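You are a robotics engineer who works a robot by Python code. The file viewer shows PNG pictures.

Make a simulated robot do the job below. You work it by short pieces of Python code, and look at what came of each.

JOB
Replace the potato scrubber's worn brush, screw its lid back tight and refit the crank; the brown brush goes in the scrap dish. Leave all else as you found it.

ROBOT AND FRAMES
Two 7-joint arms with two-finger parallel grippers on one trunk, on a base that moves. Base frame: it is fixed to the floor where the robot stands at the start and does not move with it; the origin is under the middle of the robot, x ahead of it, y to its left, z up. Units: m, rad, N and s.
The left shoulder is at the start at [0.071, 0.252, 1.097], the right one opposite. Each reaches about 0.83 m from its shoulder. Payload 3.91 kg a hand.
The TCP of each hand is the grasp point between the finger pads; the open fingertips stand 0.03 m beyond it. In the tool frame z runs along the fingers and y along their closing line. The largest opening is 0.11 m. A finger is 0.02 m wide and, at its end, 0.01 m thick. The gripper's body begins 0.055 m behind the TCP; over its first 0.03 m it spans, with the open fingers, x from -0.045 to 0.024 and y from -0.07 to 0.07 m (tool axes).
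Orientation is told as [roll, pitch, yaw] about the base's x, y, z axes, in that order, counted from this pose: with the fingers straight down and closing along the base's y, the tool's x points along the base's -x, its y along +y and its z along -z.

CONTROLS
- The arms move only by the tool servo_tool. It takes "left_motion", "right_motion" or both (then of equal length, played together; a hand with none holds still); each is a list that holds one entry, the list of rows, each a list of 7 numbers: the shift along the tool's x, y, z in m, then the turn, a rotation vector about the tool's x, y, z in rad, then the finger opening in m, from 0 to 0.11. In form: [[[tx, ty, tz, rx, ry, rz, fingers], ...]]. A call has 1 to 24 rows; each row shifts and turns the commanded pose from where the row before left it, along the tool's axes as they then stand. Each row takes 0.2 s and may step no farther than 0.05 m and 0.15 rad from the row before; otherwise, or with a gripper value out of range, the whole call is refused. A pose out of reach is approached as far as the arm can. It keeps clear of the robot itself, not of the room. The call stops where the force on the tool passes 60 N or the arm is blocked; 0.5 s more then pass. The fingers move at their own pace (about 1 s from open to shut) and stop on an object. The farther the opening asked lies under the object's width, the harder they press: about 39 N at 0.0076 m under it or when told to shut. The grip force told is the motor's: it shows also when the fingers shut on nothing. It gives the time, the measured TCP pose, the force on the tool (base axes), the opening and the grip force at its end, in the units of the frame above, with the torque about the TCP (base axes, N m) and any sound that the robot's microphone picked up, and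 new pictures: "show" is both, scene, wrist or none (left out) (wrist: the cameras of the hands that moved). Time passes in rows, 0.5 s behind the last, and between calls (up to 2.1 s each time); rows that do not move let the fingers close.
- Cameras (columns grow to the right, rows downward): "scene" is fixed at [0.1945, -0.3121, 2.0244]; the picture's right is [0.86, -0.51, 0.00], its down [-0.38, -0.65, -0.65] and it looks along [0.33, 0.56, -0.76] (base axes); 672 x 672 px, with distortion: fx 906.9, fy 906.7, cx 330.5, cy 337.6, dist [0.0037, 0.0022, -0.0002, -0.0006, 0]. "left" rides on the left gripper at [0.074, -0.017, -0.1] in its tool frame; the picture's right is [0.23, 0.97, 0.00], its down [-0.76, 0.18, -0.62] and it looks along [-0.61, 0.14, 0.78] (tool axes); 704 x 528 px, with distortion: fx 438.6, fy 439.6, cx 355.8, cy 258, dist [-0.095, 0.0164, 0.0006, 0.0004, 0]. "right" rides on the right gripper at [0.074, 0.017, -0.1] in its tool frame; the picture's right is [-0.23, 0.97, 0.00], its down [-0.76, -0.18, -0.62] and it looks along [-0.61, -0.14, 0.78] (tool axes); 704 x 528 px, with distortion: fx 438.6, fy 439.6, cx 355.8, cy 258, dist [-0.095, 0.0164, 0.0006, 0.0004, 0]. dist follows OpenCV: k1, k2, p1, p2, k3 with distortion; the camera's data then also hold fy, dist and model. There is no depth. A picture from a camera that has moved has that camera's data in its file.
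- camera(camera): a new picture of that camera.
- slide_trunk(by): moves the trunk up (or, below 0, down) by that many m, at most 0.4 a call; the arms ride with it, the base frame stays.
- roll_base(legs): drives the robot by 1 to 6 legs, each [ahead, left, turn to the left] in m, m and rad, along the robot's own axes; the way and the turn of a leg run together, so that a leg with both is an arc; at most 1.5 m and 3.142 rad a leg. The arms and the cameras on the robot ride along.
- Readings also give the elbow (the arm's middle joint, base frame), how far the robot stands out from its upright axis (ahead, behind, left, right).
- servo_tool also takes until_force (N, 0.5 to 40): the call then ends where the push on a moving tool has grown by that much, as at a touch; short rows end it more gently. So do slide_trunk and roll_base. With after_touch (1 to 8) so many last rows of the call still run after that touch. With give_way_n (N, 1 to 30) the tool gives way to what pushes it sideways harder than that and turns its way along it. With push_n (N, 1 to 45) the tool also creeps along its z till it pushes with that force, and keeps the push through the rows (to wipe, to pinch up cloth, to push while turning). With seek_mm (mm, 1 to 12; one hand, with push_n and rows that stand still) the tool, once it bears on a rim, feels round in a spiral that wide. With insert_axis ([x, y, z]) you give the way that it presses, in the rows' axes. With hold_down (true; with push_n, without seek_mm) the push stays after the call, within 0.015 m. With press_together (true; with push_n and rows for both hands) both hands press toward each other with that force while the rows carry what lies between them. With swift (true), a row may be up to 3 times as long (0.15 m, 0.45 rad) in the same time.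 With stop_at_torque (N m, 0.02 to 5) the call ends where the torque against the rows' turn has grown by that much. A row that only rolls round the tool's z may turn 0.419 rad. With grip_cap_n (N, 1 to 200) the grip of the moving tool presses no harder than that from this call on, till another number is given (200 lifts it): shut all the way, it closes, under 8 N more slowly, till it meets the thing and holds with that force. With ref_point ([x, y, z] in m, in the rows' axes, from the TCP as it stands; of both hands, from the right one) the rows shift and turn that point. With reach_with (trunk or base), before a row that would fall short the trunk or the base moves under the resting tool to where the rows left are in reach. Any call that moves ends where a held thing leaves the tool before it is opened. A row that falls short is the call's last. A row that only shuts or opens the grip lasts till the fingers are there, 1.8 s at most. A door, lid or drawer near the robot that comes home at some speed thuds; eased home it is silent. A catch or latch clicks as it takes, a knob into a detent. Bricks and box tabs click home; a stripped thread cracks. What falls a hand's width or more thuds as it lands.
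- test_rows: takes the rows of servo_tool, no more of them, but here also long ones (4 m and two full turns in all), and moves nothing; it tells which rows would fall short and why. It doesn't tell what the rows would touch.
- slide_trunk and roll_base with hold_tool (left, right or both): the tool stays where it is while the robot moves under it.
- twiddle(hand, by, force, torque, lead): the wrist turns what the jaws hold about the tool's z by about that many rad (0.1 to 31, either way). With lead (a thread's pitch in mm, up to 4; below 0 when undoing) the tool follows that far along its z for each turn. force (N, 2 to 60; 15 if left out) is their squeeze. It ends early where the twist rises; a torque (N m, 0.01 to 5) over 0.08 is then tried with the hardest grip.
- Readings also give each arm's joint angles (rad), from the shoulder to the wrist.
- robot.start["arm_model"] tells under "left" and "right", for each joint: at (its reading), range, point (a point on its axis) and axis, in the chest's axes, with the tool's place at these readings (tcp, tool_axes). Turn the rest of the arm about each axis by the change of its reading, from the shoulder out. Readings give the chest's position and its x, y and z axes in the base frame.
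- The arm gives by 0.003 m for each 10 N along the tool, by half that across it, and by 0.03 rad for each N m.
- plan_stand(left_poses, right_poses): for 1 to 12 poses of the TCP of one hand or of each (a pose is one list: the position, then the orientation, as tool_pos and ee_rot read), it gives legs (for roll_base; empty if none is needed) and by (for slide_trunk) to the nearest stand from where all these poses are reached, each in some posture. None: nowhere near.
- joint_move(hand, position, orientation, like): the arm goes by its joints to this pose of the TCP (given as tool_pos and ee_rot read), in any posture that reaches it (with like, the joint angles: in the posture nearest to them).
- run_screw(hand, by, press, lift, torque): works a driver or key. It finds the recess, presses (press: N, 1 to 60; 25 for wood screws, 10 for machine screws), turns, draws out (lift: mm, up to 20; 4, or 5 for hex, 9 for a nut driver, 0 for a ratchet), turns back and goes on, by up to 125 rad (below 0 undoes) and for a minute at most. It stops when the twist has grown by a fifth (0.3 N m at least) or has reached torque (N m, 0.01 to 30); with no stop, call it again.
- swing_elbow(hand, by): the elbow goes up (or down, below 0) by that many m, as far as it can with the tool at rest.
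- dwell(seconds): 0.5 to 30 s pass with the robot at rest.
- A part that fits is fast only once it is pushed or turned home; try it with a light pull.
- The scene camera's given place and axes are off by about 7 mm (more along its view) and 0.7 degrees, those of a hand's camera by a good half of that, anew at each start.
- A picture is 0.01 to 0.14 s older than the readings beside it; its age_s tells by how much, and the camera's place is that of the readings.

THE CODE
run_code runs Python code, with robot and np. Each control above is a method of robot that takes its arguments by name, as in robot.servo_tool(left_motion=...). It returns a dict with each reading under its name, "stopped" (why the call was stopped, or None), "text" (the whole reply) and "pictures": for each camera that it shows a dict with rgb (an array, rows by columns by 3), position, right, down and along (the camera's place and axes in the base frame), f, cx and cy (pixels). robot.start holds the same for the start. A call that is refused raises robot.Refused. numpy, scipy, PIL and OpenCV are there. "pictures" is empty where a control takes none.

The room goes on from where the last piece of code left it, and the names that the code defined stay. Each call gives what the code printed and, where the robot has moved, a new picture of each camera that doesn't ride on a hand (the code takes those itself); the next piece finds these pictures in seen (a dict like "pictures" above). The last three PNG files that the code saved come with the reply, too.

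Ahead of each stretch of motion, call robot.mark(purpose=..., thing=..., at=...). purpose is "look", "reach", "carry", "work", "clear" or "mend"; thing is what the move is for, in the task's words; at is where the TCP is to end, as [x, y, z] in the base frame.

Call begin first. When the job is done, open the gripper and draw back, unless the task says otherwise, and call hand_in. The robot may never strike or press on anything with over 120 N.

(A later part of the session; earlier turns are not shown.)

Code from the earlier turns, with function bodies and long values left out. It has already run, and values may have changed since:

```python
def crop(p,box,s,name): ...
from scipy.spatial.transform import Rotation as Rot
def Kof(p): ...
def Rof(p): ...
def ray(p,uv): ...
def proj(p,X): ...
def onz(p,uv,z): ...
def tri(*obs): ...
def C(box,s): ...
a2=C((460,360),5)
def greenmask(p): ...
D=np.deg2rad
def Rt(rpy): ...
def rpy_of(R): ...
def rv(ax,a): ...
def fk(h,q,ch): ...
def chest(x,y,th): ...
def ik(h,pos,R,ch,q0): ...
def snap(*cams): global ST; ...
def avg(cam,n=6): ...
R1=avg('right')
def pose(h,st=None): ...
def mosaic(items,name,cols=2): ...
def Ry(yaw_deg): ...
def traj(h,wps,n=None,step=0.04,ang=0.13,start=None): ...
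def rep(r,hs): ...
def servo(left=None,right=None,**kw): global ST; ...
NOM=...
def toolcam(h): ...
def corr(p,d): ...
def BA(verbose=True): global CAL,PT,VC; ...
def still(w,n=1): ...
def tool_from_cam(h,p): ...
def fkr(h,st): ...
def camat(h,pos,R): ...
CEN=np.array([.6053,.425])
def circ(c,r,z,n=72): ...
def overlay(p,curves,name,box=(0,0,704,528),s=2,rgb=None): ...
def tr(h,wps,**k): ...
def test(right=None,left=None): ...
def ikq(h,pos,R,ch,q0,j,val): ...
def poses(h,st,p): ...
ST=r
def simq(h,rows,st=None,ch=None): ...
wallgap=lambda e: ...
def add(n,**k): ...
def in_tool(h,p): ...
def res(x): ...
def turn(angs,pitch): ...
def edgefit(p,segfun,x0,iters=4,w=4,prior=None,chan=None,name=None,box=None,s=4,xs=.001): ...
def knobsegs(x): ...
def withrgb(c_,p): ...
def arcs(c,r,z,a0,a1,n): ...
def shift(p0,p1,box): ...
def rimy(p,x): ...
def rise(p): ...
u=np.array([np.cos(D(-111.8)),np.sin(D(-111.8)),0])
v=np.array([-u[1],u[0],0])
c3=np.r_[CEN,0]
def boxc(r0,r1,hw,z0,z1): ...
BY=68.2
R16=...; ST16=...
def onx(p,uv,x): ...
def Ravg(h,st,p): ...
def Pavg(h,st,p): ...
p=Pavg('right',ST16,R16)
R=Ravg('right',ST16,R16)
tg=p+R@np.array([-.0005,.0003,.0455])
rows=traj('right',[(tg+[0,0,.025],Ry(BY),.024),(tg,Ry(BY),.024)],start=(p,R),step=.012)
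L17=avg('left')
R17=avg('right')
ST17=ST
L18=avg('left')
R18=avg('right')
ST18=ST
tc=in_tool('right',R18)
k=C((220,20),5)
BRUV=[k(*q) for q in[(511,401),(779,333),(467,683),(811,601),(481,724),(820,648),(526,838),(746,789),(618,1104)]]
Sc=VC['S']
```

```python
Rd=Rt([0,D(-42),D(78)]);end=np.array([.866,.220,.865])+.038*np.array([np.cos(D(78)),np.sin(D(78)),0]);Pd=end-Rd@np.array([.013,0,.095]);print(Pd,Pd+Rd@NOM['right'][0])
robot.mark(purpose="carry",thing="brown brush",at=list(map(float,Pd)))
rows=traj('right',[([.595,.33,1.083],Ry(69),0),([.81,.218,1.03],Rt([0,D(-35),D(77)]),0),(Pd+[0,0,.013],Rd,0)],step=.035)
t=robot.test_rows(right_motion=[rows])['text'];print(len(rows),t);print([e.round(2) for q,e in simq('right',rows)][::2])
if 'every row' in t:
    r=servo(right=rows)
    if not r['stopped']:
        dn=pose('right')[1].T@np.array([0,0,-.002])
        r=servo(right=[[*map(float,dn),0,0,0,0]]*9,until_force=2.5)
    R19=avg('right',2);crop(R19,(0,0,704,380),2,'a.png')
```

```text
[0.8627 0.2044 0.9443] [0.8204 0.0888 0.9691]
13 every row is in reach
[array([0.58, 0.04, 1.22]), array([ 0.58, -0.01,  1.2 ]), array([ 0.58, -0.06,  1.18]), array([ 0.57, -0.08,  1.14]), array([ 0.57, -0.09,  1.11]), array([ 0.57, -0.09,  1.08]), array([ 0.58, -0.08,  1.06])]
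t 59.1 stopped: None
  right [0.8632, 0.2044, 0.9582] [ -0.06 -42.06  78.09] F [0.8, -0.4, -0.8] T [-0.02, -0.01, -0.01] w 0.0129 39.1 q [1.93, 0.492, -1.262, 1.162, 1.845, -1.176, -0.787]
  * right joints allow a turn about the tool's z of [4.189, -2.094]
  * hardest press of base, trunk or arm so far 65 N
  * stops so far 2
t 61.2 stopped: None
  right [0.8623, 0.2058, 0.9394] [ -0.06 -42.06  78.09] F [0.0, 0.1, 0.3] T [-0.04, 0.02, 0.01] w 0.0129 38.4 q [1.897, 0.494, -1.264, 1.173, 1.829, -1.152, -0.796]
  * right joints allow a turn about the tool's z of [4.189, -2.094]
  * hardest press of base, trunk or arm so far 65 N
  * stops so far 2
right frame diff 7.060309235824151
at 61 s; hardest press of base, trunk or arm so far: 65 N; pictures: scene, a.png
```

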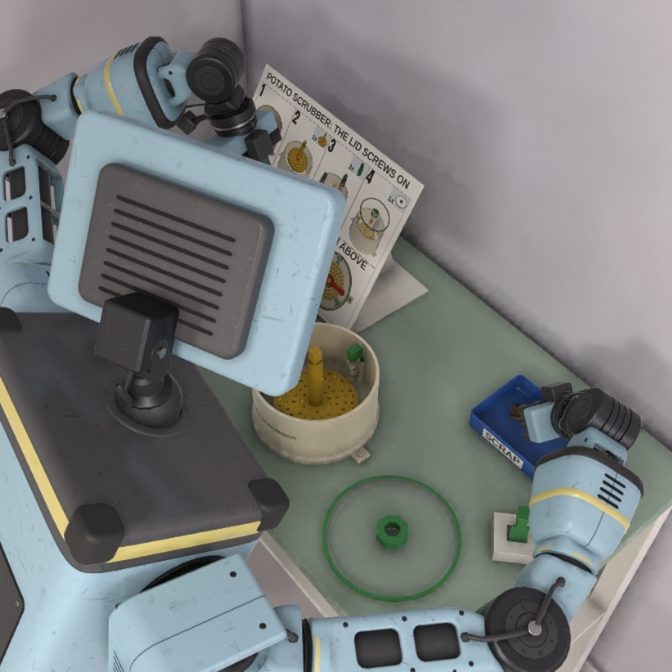

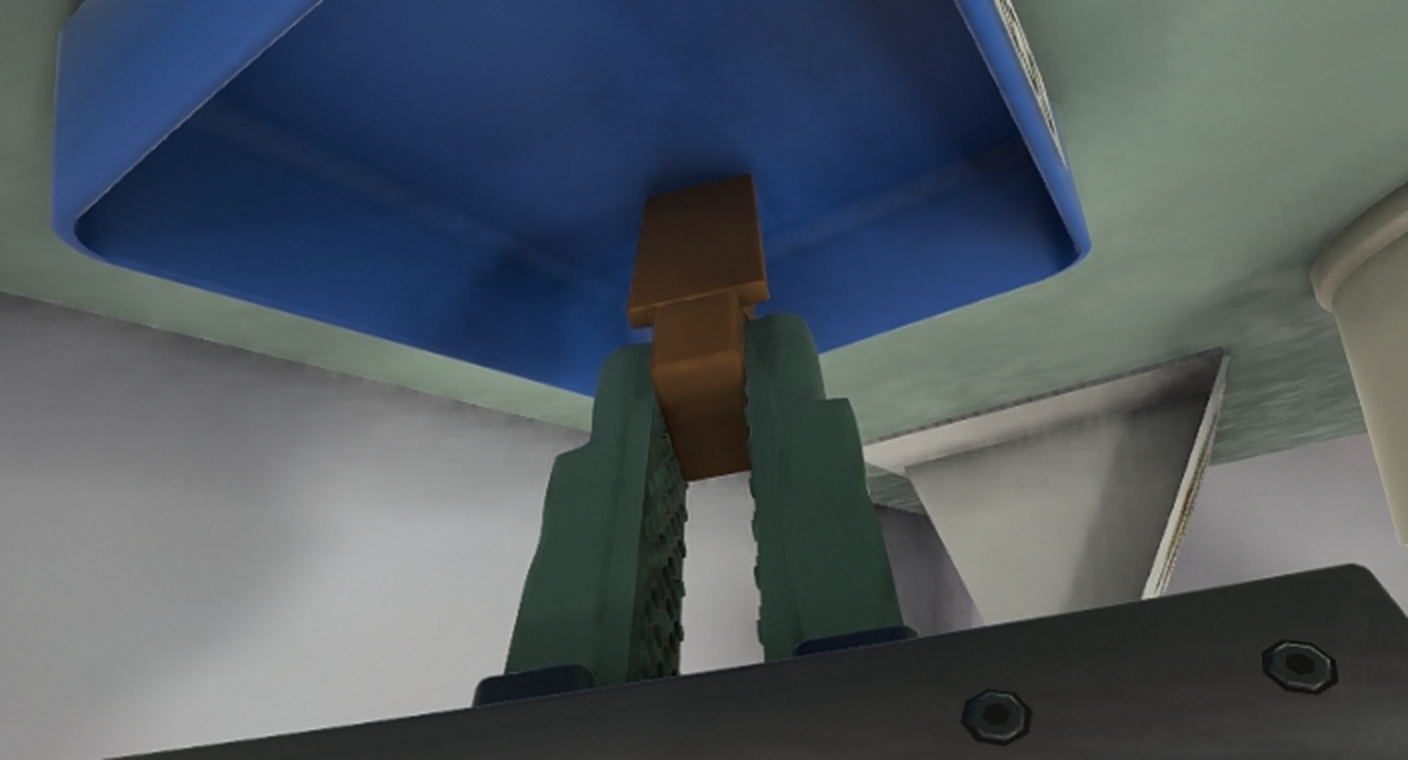

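```python
robot.mark(purpose="clear",thing="brown brush",at=list(ST['right_tool_pos']))
r=servo(right=still(.032,2));R20=avg('right',2);crop(R20,(0,0,704,380),1.5,'c.png')
SP=np.array([.7346,.0837]);SY=51.3
robot.mark(purpose="reach",thing="new brush",at=[*SP,.955])
rows=traj('right',[([.848,.183,.99],Rt([0,D(-29),D(71)]),.032),([.76,.103,1.012],Rt([0,D(-6),D(55)]),.03),([*SP,.995],Ry(SY),.028)],step=.035)
t=robot.test_rows(right_motion=[rows])['text'];print(len(rows),t)
if 'every row' in t:
    r=servo(right=rows);R21=avg('right');ST21=ST;poses('right',ST21,R21);crop(R21,(220,0,470,250),5,'a.png')
```

```text
t 62.0 stopped: None
  right [0.8624, 0.2057, 0.9393] [  0.52 -42.06  77.52] F [0.9, -0.3, 0.1] T [0.01, 0.01, -0.01] w 0.0318 0.0 q [1.895, 0.492, -1.262, 1.164, 1.836, -1.157, -0.798]
  * left_mean force [-0.23, 0.05, -0.39]
  * right_mean force [0.42, 0.13, 0.27]
  * right joints allow a turn about the tool's z of [4.189, -2.094]
  * hardest press of base, trunk or arm so far 65 N
  * stops so far 2
right frame diff 4.52679762827135
9 every row is in reach
t 64.2 stopped: None
  right [0.7331, 0.083, 0.9922] [-0.29  0.   51.39] F [-0.4, -0.4, 0.7] T [0.02, -0.03, 0.0] w 0.0286 0.0 q [2.25, 0.742, -1.532, 1.682, 1.696, -1.698, 0.061]
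  * right joints allow a turn about the tool's z of [2.967, -2.967]
  * hardest press of base, trunk or arm so far 65 N
  * stops so far 2
right frame diff 2.7405975594008263
right [0.7331 0.083  0.9922] [0.7346 0.0826 0.994 ] [0.7337 0.0829 0.994 ]
at 64 s; hardest press of base, trunk or arm so far: 65 N; pictures: scene, c.png, a.png
```

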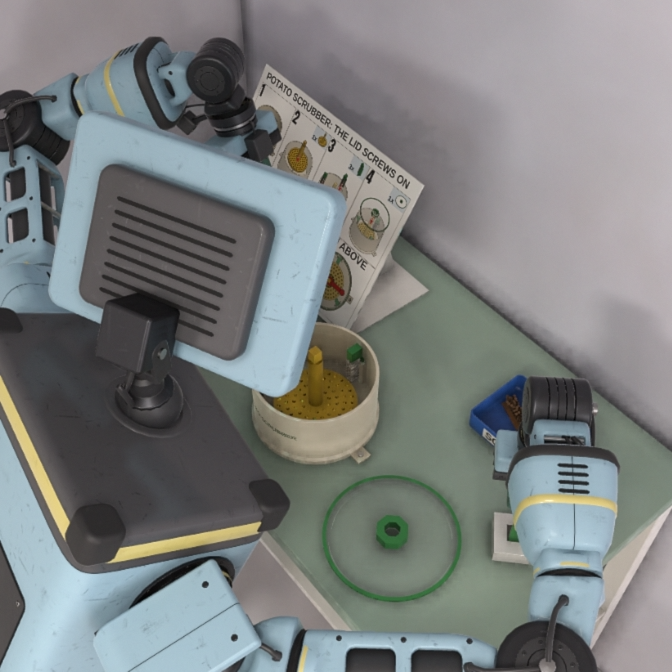

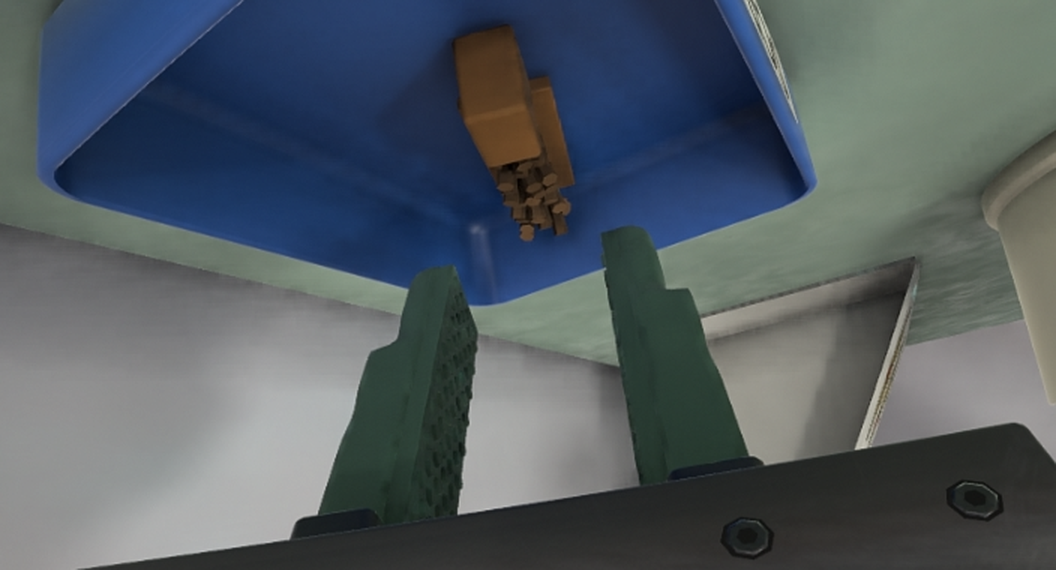

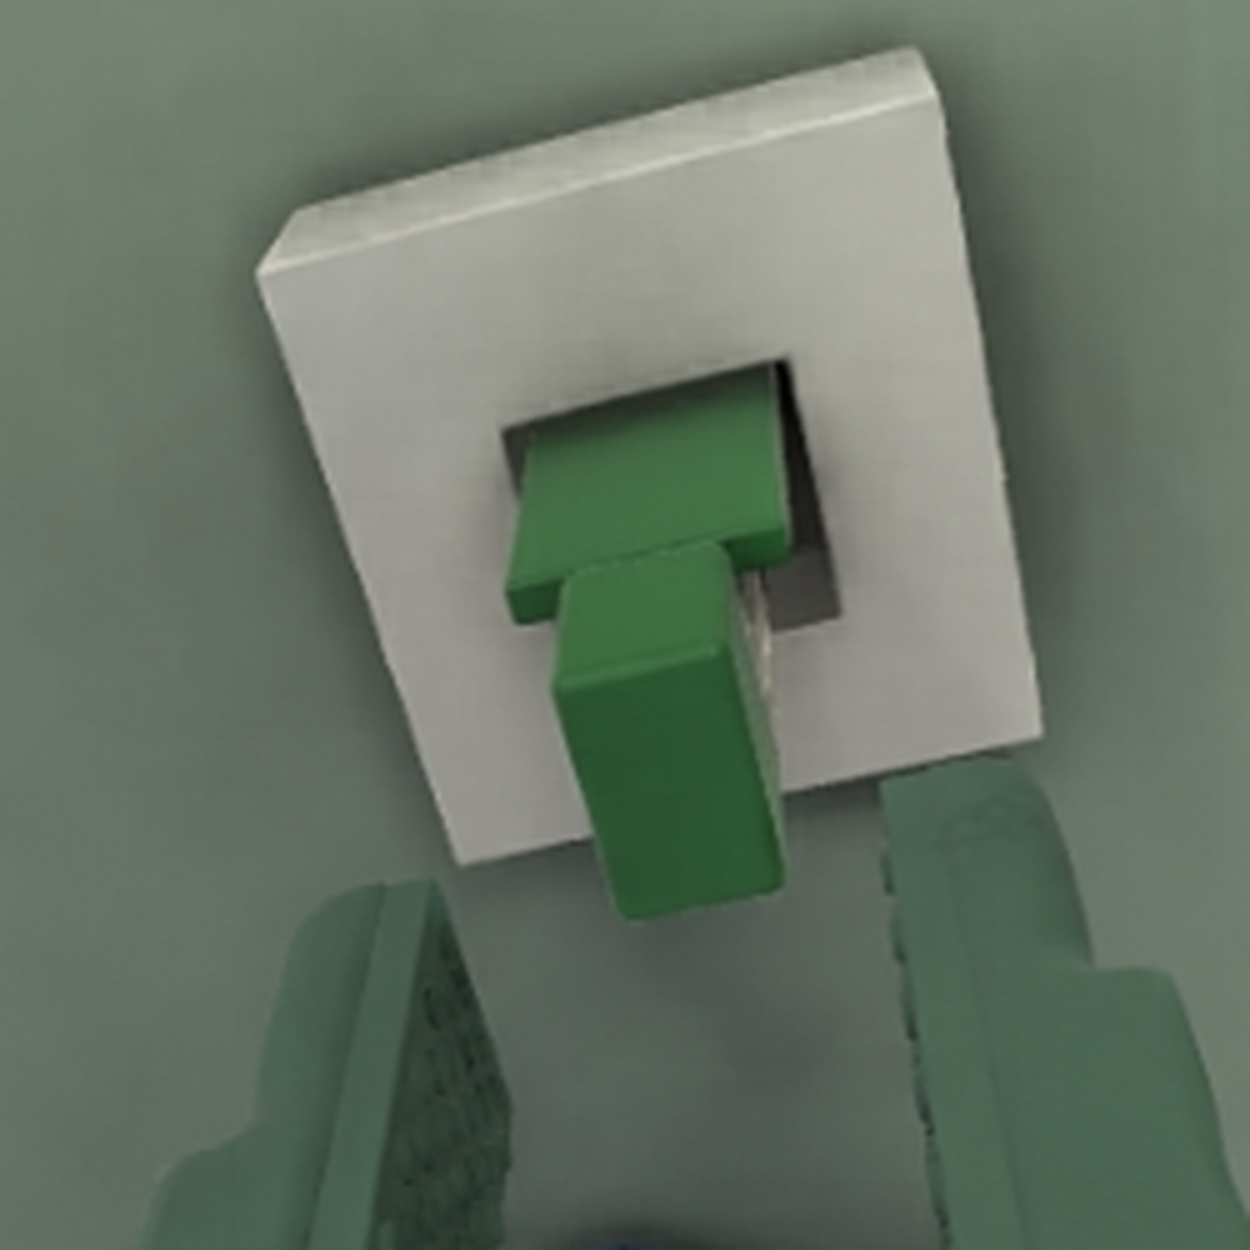

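```python
def brush_edges(dm,bottom=True):
    # origin: middle of the tab's top back edge; dm: tab half width, tab depth, plate half width, plate top z, plate bottom z
    hw,dp,pw,z1,z2=dm;E=[]
    E+=[((-dp,-hw,0),(-dp,hw,0)),((0,-hw,0),(0,hw,0)),((0,-hw,0),(-dp,-hw,0))]
    zz=z2 if bottom else z1+.03
    E+=[((0,-pw,z1),(0,-pw,zz)),((0,pw,z1),(0,pw,zz)),((0,-pw,z1),(0,-hw-.001,z1)),((0,pw,z1),(0,hw+.001,z1))]
    if bottom:E+=[((0,-pw,z2),(0,0,z2)),((0,0,z2),(0,pw,z2))]
    else:E+=[((0,hw,0),(-dp,hw,0))]
    return np.array(E,float)
def place(E,x): return E@Rot.from_rotvec(x[3:6]).as_matrix().T+x[:3]
t18=in_tool('right',R18)
xb,e=edgefit(t18,lambda x:place(brush_edges(x[2:7]),np.r_[x[0],x[1],.0145,x[7],0,x[8]]),[.0121,-.0002,.0066,.0206,.012,.0235,.081,0,0],name='a.png',box=(270,60,430,270),s=5)
print(xb,e);DM=xb[2:7];XB=np.r_[xb[0],xb[1],.0145,xb[7],0,xb[8]]
t21=in_tool('right',R21);k=C((220,0),5)
print([onz(t21,k(*q),.053) for q in[(550,690),(722,646),(786,887),(622,925)]])
xs_,e=edgefit(t21,lambda x:place(brush_edges(DM,False),x),[.011,.001,.053,0,0,0],prior=lambda x:np.r_[x[3:5]/.005,(x[2]-.053)/.0005],name='b.png',box=(290,50,410,200),s=7,w=6);print(xs_,e)
print([onz(t21,k(*q),.110) for q in[(257,272),(941,95),(1043,738),(460,867)]])
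```

```text
[ 0.0118 -0.0005  0.0067  0.0203  0.0123  0.0245  0.0836  0.0039 -0.0038] 0.10362101181326669
[array([ 0.0111, -0.0077,  0.053 ]), array([0.0115, 0.0055, 0.053 ]), array([-0.0091,  0.0061,  0.053 ]), array([-0.0094, -0.0073,  0.053 ])]
[ 0.0107 -0.0007  0.0535  0.0005 -0.0127 -0.008 ] 0.20653487727226555
[array([ 0.0335, -0.0321,  0.11  ]), array([0.0339, 0.0311, 0.11  ]), array([-0.029 ,  0.0315,  0.11  ]), array([-0.0296, -0.0315,  0.11  ])]
at 64 s; hardest press of base, trunk or arm so far: 65 N; pictures: a.png, b.png
```

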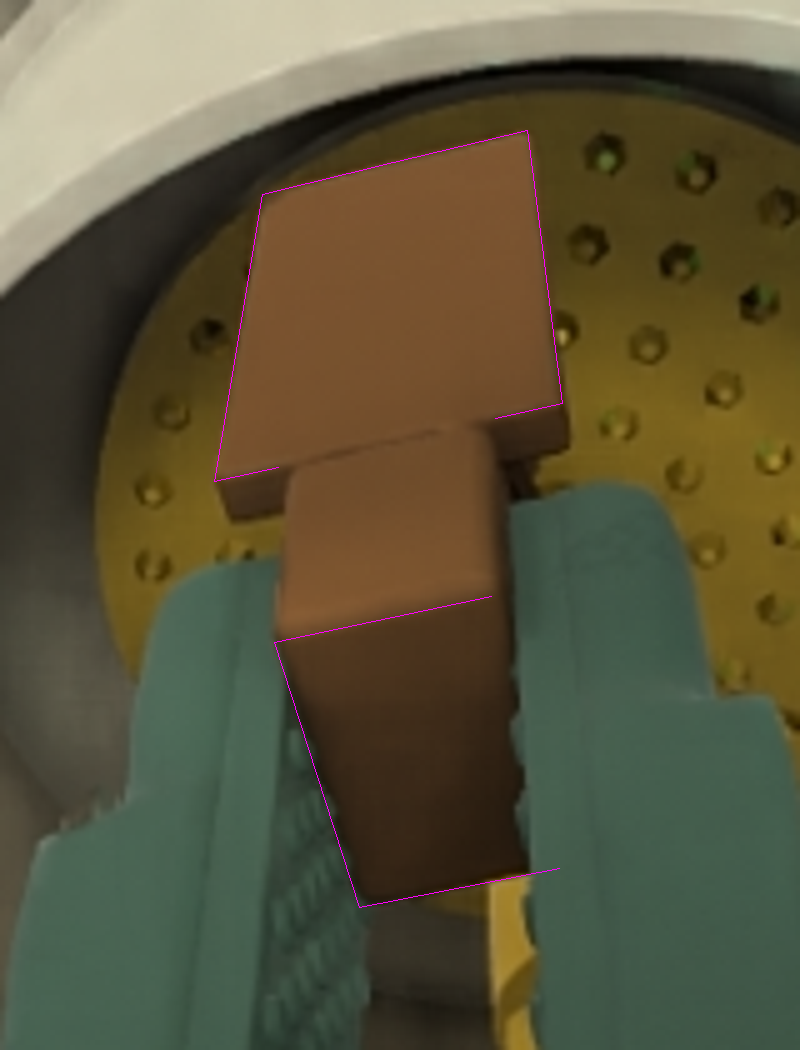

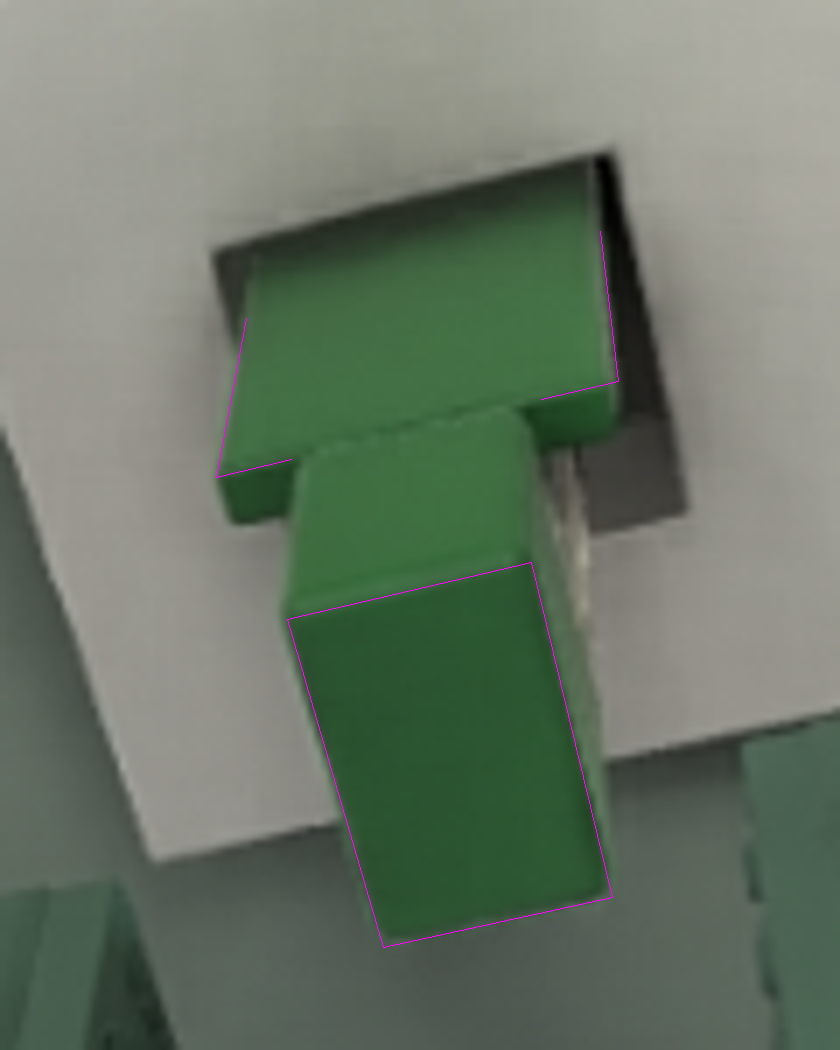

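```python
p=Pavg('right',ST21,R21);R=Ravg('right',ST21,R21);tg2=p+R@np.array([-.0009,-.0004,.0385]);print(tg2,np.degrees(rpy_of(R)))
rows=traj('right',[(tg2,Ry(51.7),.028)],start=(p,R),step=.013)
r=servo(right=rows+still(0,3))
R22=avg('right');ST22=ST;poses('right',ST22,R22)
print(edgefit(in_tool('right',R22),lambda x:place(brush_edges(DM,False),x),XB,prior=lambda x:np.r_[x[3:5]/.005,(x[2]-.0145)/.0005],name='a.png',box=(270,60,430,270),s=5,w=6),XB)
```

```text
[0.7349 0.0832 0.9549] [-0.3377 -0.1001 51.3889]
t 66.4 stopped: None
  right [0.7351, 0.0822, 0.955] [ 0.29  0.   52.02] F [0.5, -0.2, 0.4] T [-0.02, 0.02, 0.0] w 0.0129 39.2 q [2.18, 0.749, -1.55, 1.693, 1.648, -1.644, 0.049]
  * left_mean force [0.14, -0.1, -0.38]
  * right_mean force [-0.12, 0.12, -0.19]
  * right joints allow a turn about the tool's z of [2.967, -2.967]
  * hardest press of base, trunk or arm so far 65 N
  * stops so far 2
right frame diff 1.8528197457529845
right [0.7351 0.0822 0.955 ] [0.7362 0.0825 0.9547] [0.7347 0.0825 0.9552]
(array([ 0.0104, -0.0005,  0.0174,  0.0031, -0.0115,  0.0023]), np.float64(0.23807328178345405)) [ 0.0118 -0.0005  0.0145  0.0039  0.     -0.0038]
at 66 s; hardest press of base, trunk or arm so far: 65 N; pictures: scene, a.png
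```

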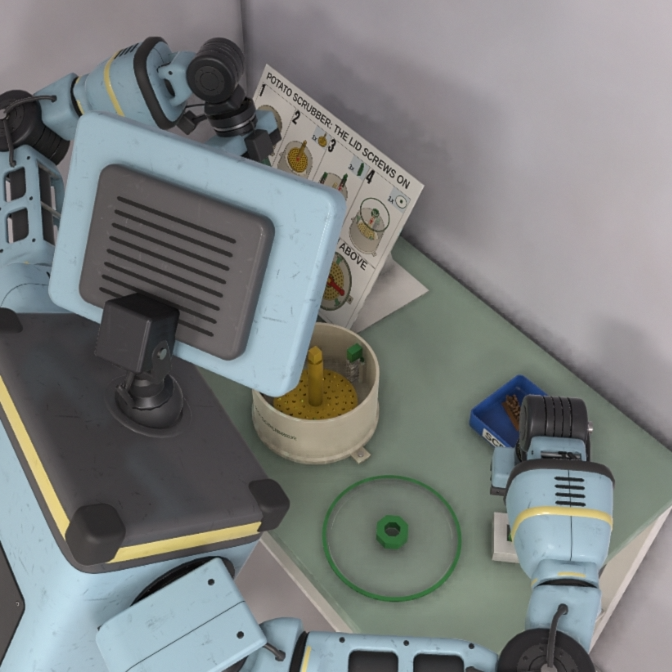

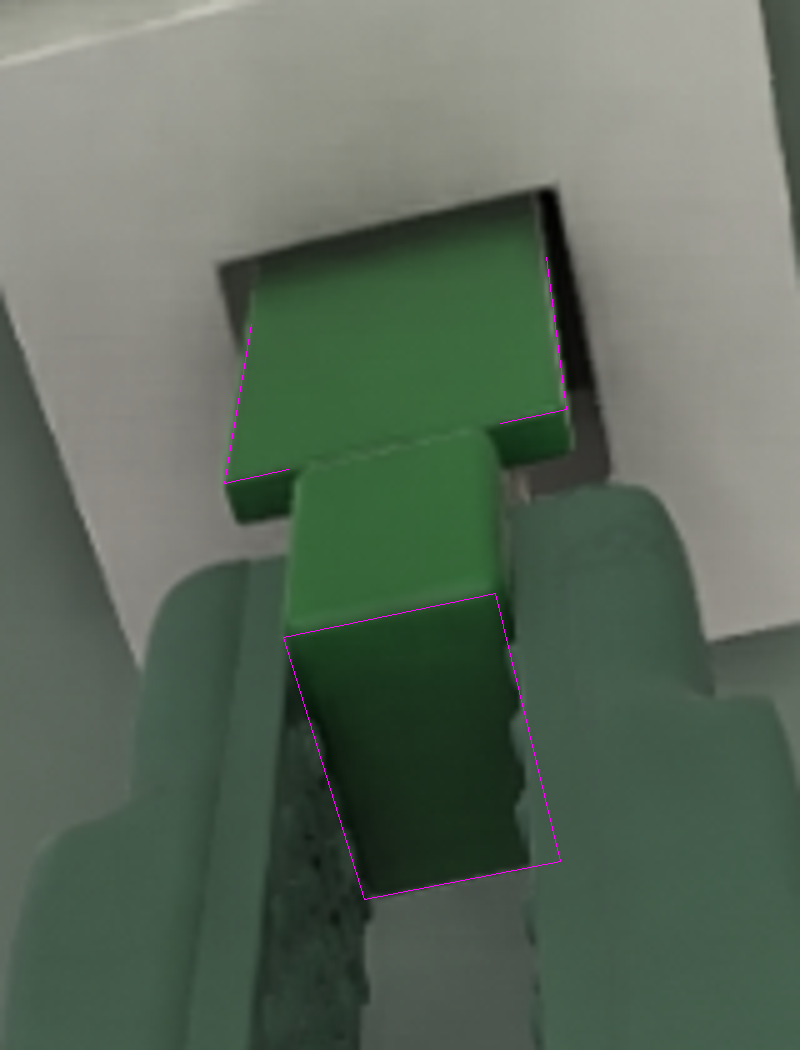

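```python
SL=np.array([.5771,.3545])
robot.mark(purpose="carry",thing="new brush",at=[*SL,.97])
p=Pavg('right',ST22,R22);R=Ravg('right',ST22,R22)
rows0=[[0,0,-d,0,0,0,0] for d in(.005,.010,.016)];p1=p+R@np.array([0,0,-.031])
rows=traj('right',[(p1+[-.003,.005,.025],R,0),([.67,.19,1.082],Ry(58),0),([.592,.325,1.09],Ry(66.5),0),([*SL,1.071],Ry(BY),0)],start=(p1,R,0),step=.036)
t=robot.test_rows(right_motion=[rows0+rows])['text'];print(len(rows),t)
if 'every row' in t:
    r=servo(right=rows0+rows);R23=avg('right');L23=avg('left');ST23=ST;poses('right',ST23,R23)
    crop(L23,(50,100,250,300),6,'b.png');crop(R23,(220,20,470,270),5,'a.png')
```

```text
12 every row is in reach
t 69.9 stopped: None
  right [0.5788, 0.3556, 1.0721] [ 0.11  0.23 68.07] F [0.0, -0.6, 0.1] T [0.01, -0.03, 0.0] w 0.0129 38.8 q [2.428, 0.096, -1.421, 1.719, 1.936, -1.695, 0.49]
  * right joints allow a turn about the tool's z of [2.793, -3.491]
  * hardest press of base, trunk or arm so far 65 N
  * stops so far 2
right frame diff 1.306049665691001
left frame diff 6.25287319214876
right [0.5788 0.3556 1.0721] [0.5794 0.3568 1.0709] [0.5776 0.3563 1.0715]
at 70 s; hardest press of base, trunk or arm so far: 65 N; pictures: scene, b.png, a.png
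```

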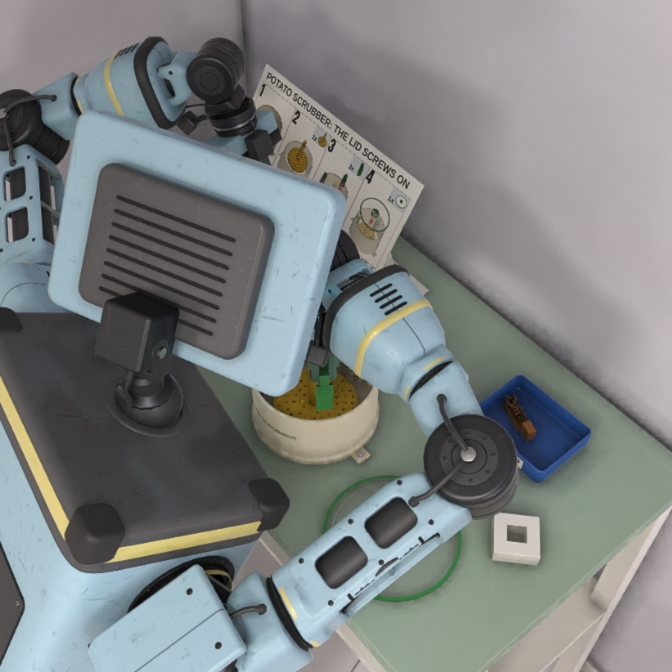

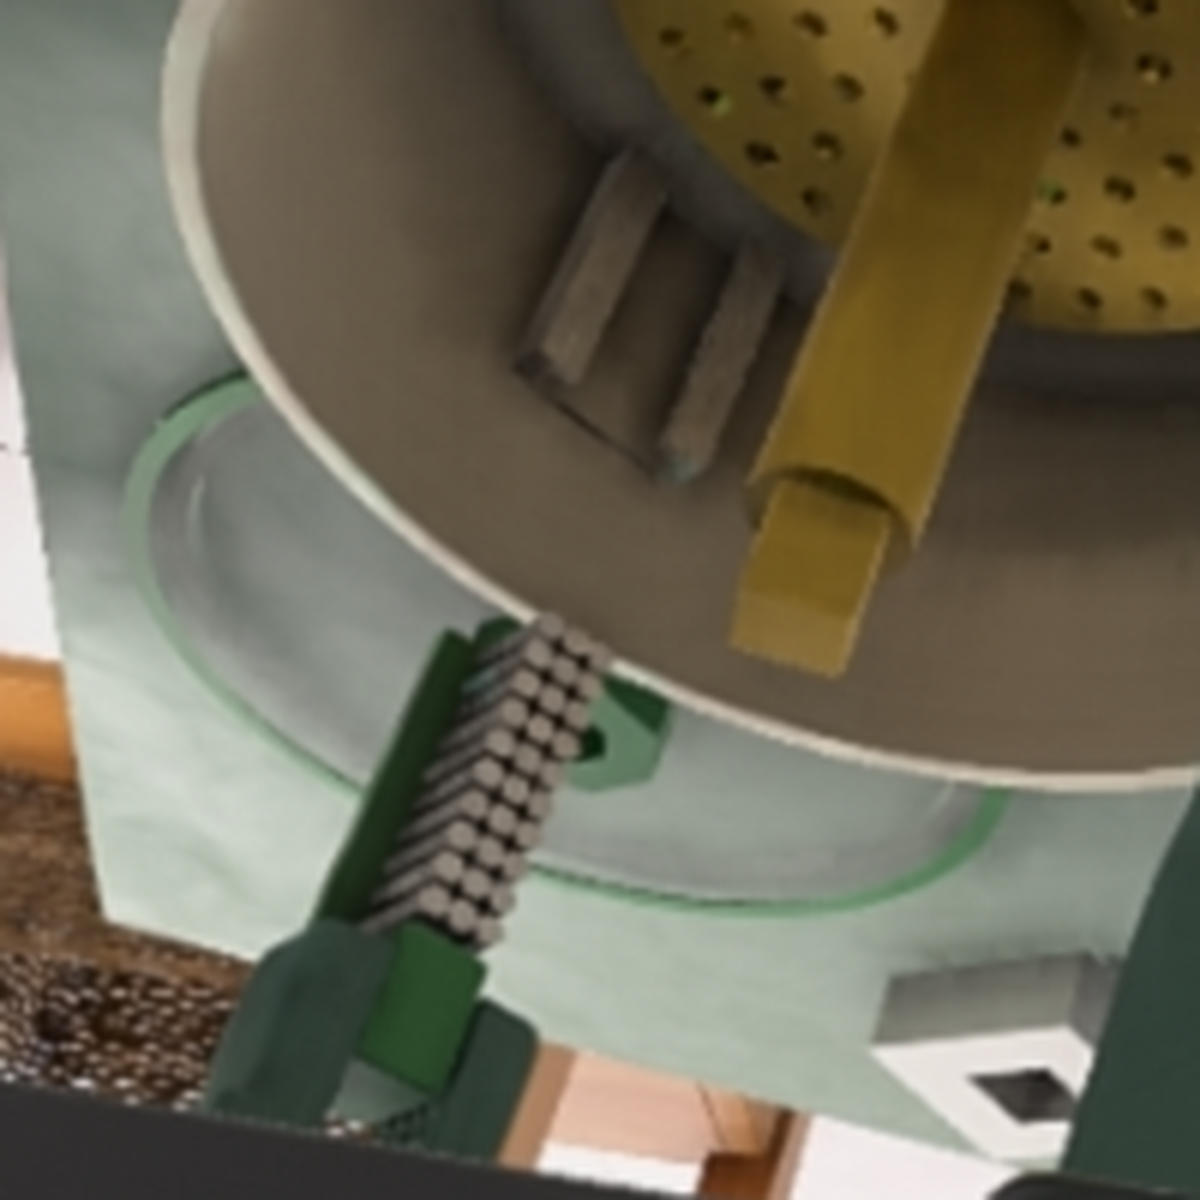

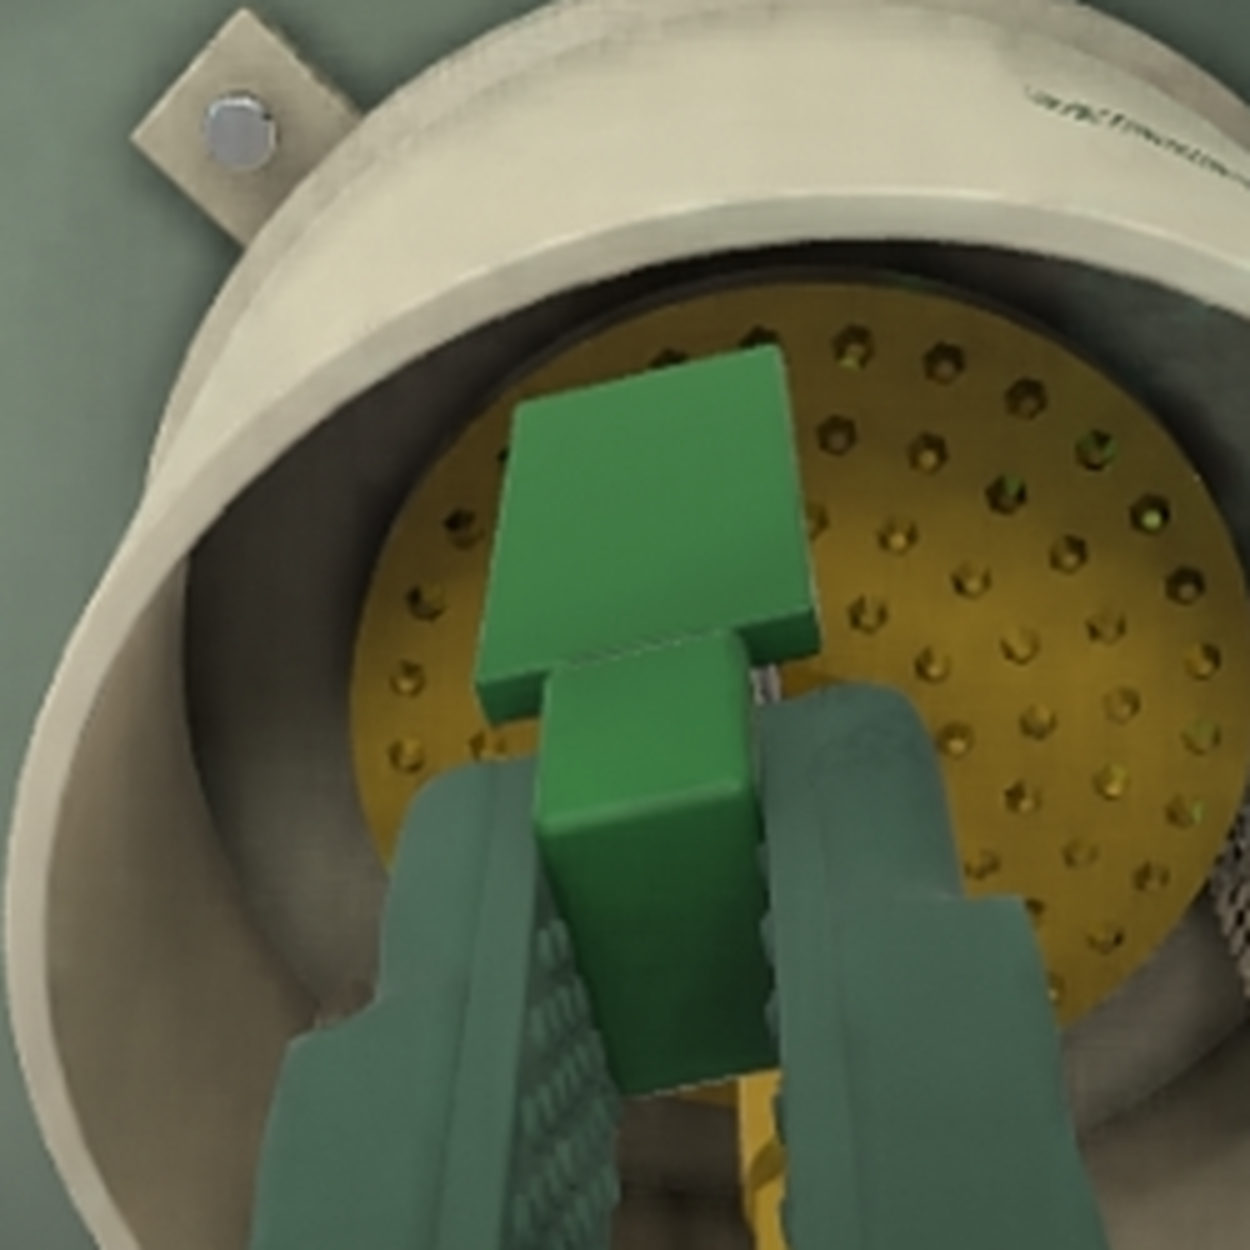

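```python
def loc_by_rim(st,p,spans,name=None,rad=.092,z=.9628):
    R=Ravg('right',st,p);p0=Pavg('right',st,p);cam=camat('right',p0,R);cam['rgb']=p['rgb']
    def segs(x):
        out=[]
        for a0,a1 in spans: out+=arcs(CEN-x[:2],rad,z-x[2],-111.8+a0,-111.8+a1,max(1,int((a1-a0)/4)))
        return out
    x,e=edgefit(cam,segs,[0,0,0],name=name,box=(150,30,650,330),s=2.5,w=6);return p0+x,R,x,e
LOC={}
for nm,st,p_,sp in[('16',ST16,R16,[(-60,-8),(8,60)]),('17',ST17,R17,[(-50,50)]),('18',ST18,R18,[(-90,90)]),('23',ST23,R23,[(-90,90)])]:
    LOC[nm]=loc_by_rim(st,p_,sp,name={'17':'a.png','23':'b.png'}.get(nm));print(nm,LOC[nm][0],LOC[nm][2],LOC[nm][3])
t23=in_tool('right',R23)
XB2,e=edgefit(t18,lambda x:place(brush_edges(DM),x),XB);print('brown',XB2,e)
XG,e=edgefit(t23,lambda x:place(brush_edges(DM),x),XB+[-.001,0,.002,0,0,0],name='c.png',box=(270,60,430,270),s=5);print('green',XG,e)
def uvz(X): X=np.atleast_2d(X)-c3;return np.c_[X@u,X@v,X[:,2]]
KEY=np.array([[0,0,0],[0,0,DM[4]]])
for nm,X in[('17',XB2),('18',XB2),('23',XG)]:
    p,R=LOC[nm][:2];print(nm,uvz(place(KEY,X)@R.T+p).round(5).tolist())
```

```text
16 [0.5775 0.3546 1.0124] [ 0.0001 -0.0007 -0.0003] 0.20084323673939117
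17 [0.5777 0.3552 0.9673] [ 0.0005 -0.0016  0.    ] 0.20157577428330284
18 [0.5783 0.3544 1.0677] [0.0006 0.     0.0008] 0.199319593515205
23 [0.5788 0.3555 1.0719] [ 0.0002 -0.0007  0.0004] 0.19764633363142683
brown [ 0.0118 -0.0005  0.0145  0.0039 -0.0001 -0.0039] 0.10779459299471222
green [ 0.0102 -0.0004  0.0176  0.0084 -0.0042  0.0032] 0.38674525509374214
17 [[0.08686, 0.00078, 0.95279], [0.08653, 0.00096, 0.86917]]
18 [[0.08735, 0.00161, 1.0532], [0.08706, 0.00175, 0.96958]]
23 [[0.08469, 0.00157, 1.05434], [0.08468, 0.00206, 0.97073]]
at 70 s; hardest press of base, trunk or arm so far: 65 N; pictures: a.png, b.png, c.png
```

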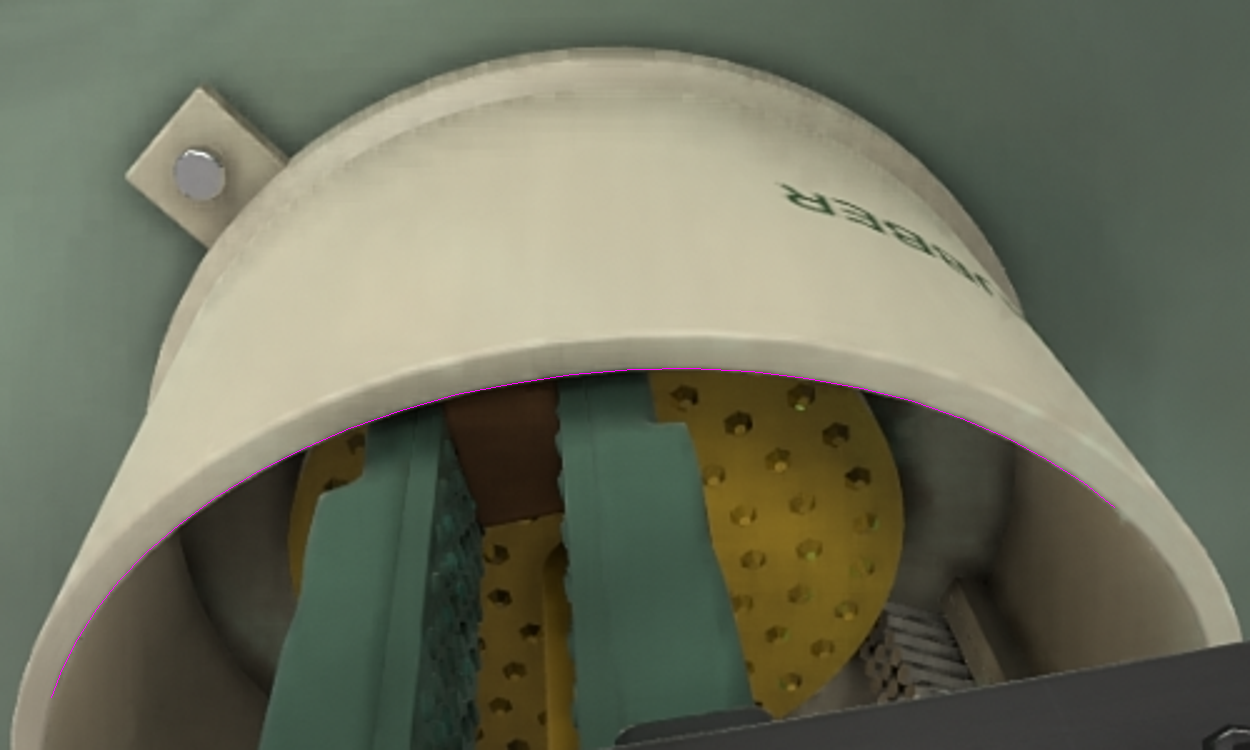

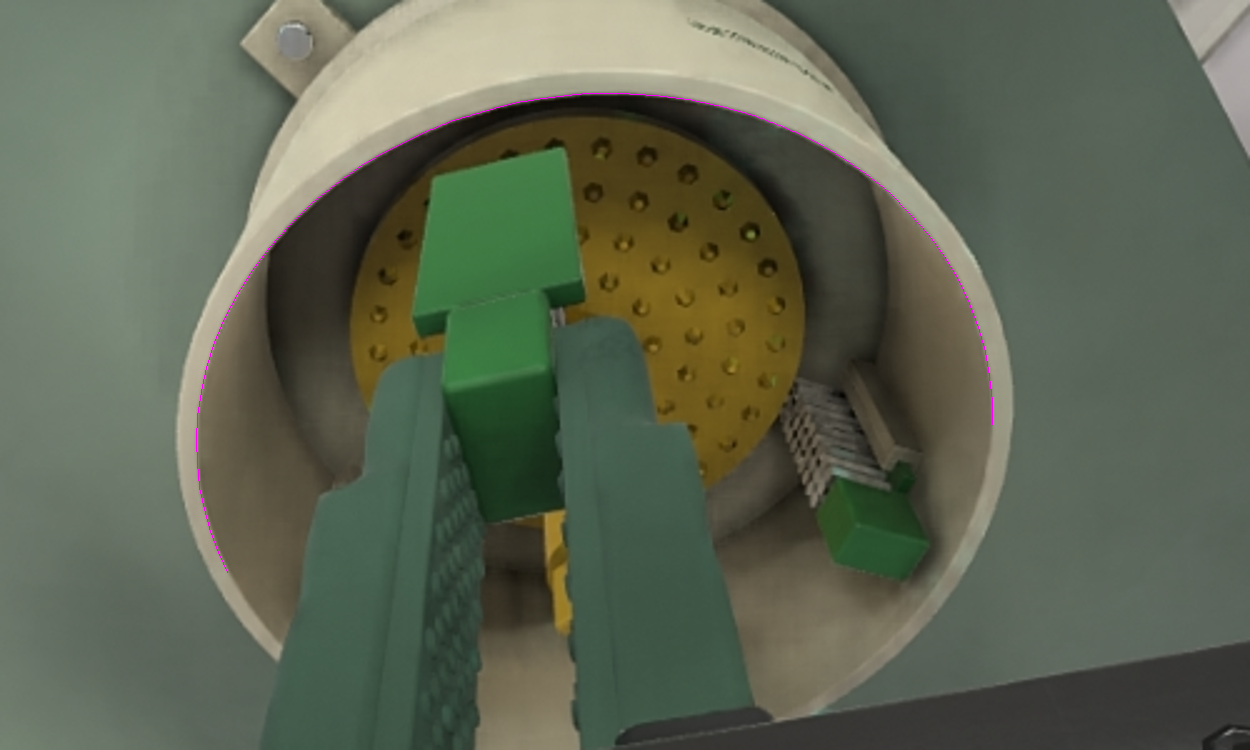

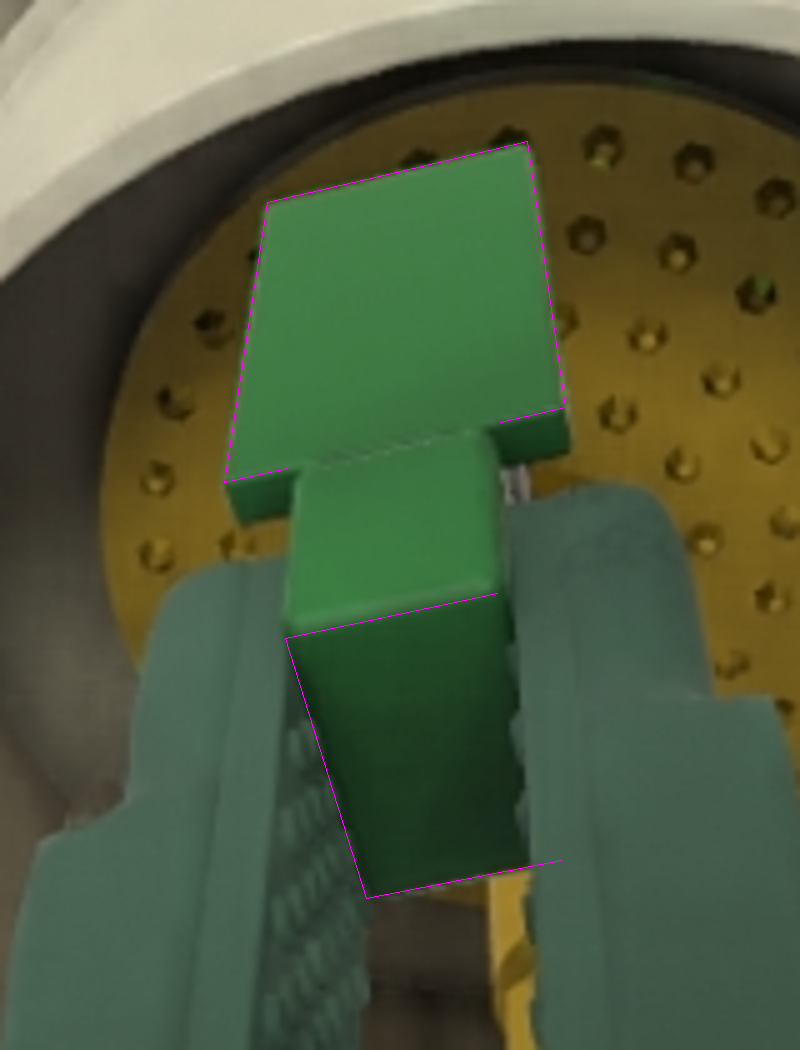

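```python
o,d=ray(VC['L8'],C((50,100),6)(606,437));t_=(.089-(o-c3)@u)/(d@u);print('rail top',uvz(o+t_*d))
p,R=LOC['23'][:2];tg3=p+u*.0018-v*.0009+[0,0,-.040]
r=servo(right=traj('right',[(tg3+[0,0,.012],R,0),(tg3,R,0)],start=(p,R),step=.013))
R24=avg('right');L24=avg('left');ST24=ST;poses('right',ST24,R24)
LOC['24']=loc_by_rim(ST24,R24,[(-75,-12),(12,75)],name='a.png');print(LOC['24'])
p,R=LOC['24'][:2];print(uvz(place(KEY,XG)@R.T+p).round(5).tolist())
crop(L24,(100,110,200,230),9,'b.png')
```

```text
rail top [[0.089  0.0018 0.9269]]
t 71.1 stopped: None
  right [0.5758, 0.355, 1.0306] [ 0.11  0.34 68.07] F [0.6, -0.7, 0.2] T [-0.02, -0.02, -0.01] w 0.0129 39.1 q [2.361, 0.106, -1.468, 1.785, 1.866, -1.641, 0.522]
  * right joints allow a turn about the tool's z of [2.793, -3.491]
  * hardest press of base, trunk or arm so far 65 N
  * stops so far 2
right frame diff 7.32419184745179
left frame diff 6.491514936294766
right [0.5758 0.355  1.0306] [0.5775 0.3557 1.0299] [0.5753 0.3552 1.0303]
(array([0.5768, 0.3544, 1.0304]), array([[-0.3728, -0.9279, -0.0042],
       [-0.9279,  0.3729, -0.0035],
       [ 0.0048,  0.0026, -1.    ]]), array([ 0.0006, -0.0009,  0.0002]), np.float64(0.19868195736328303))
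[[0.0864, 0.00014, 1.01291], [0.08645, 0.00063, 0.9293]]
at 71 s; hardest press of base, trunk or arm so far: 65 N; pictures: scene, a.png, b.png
```

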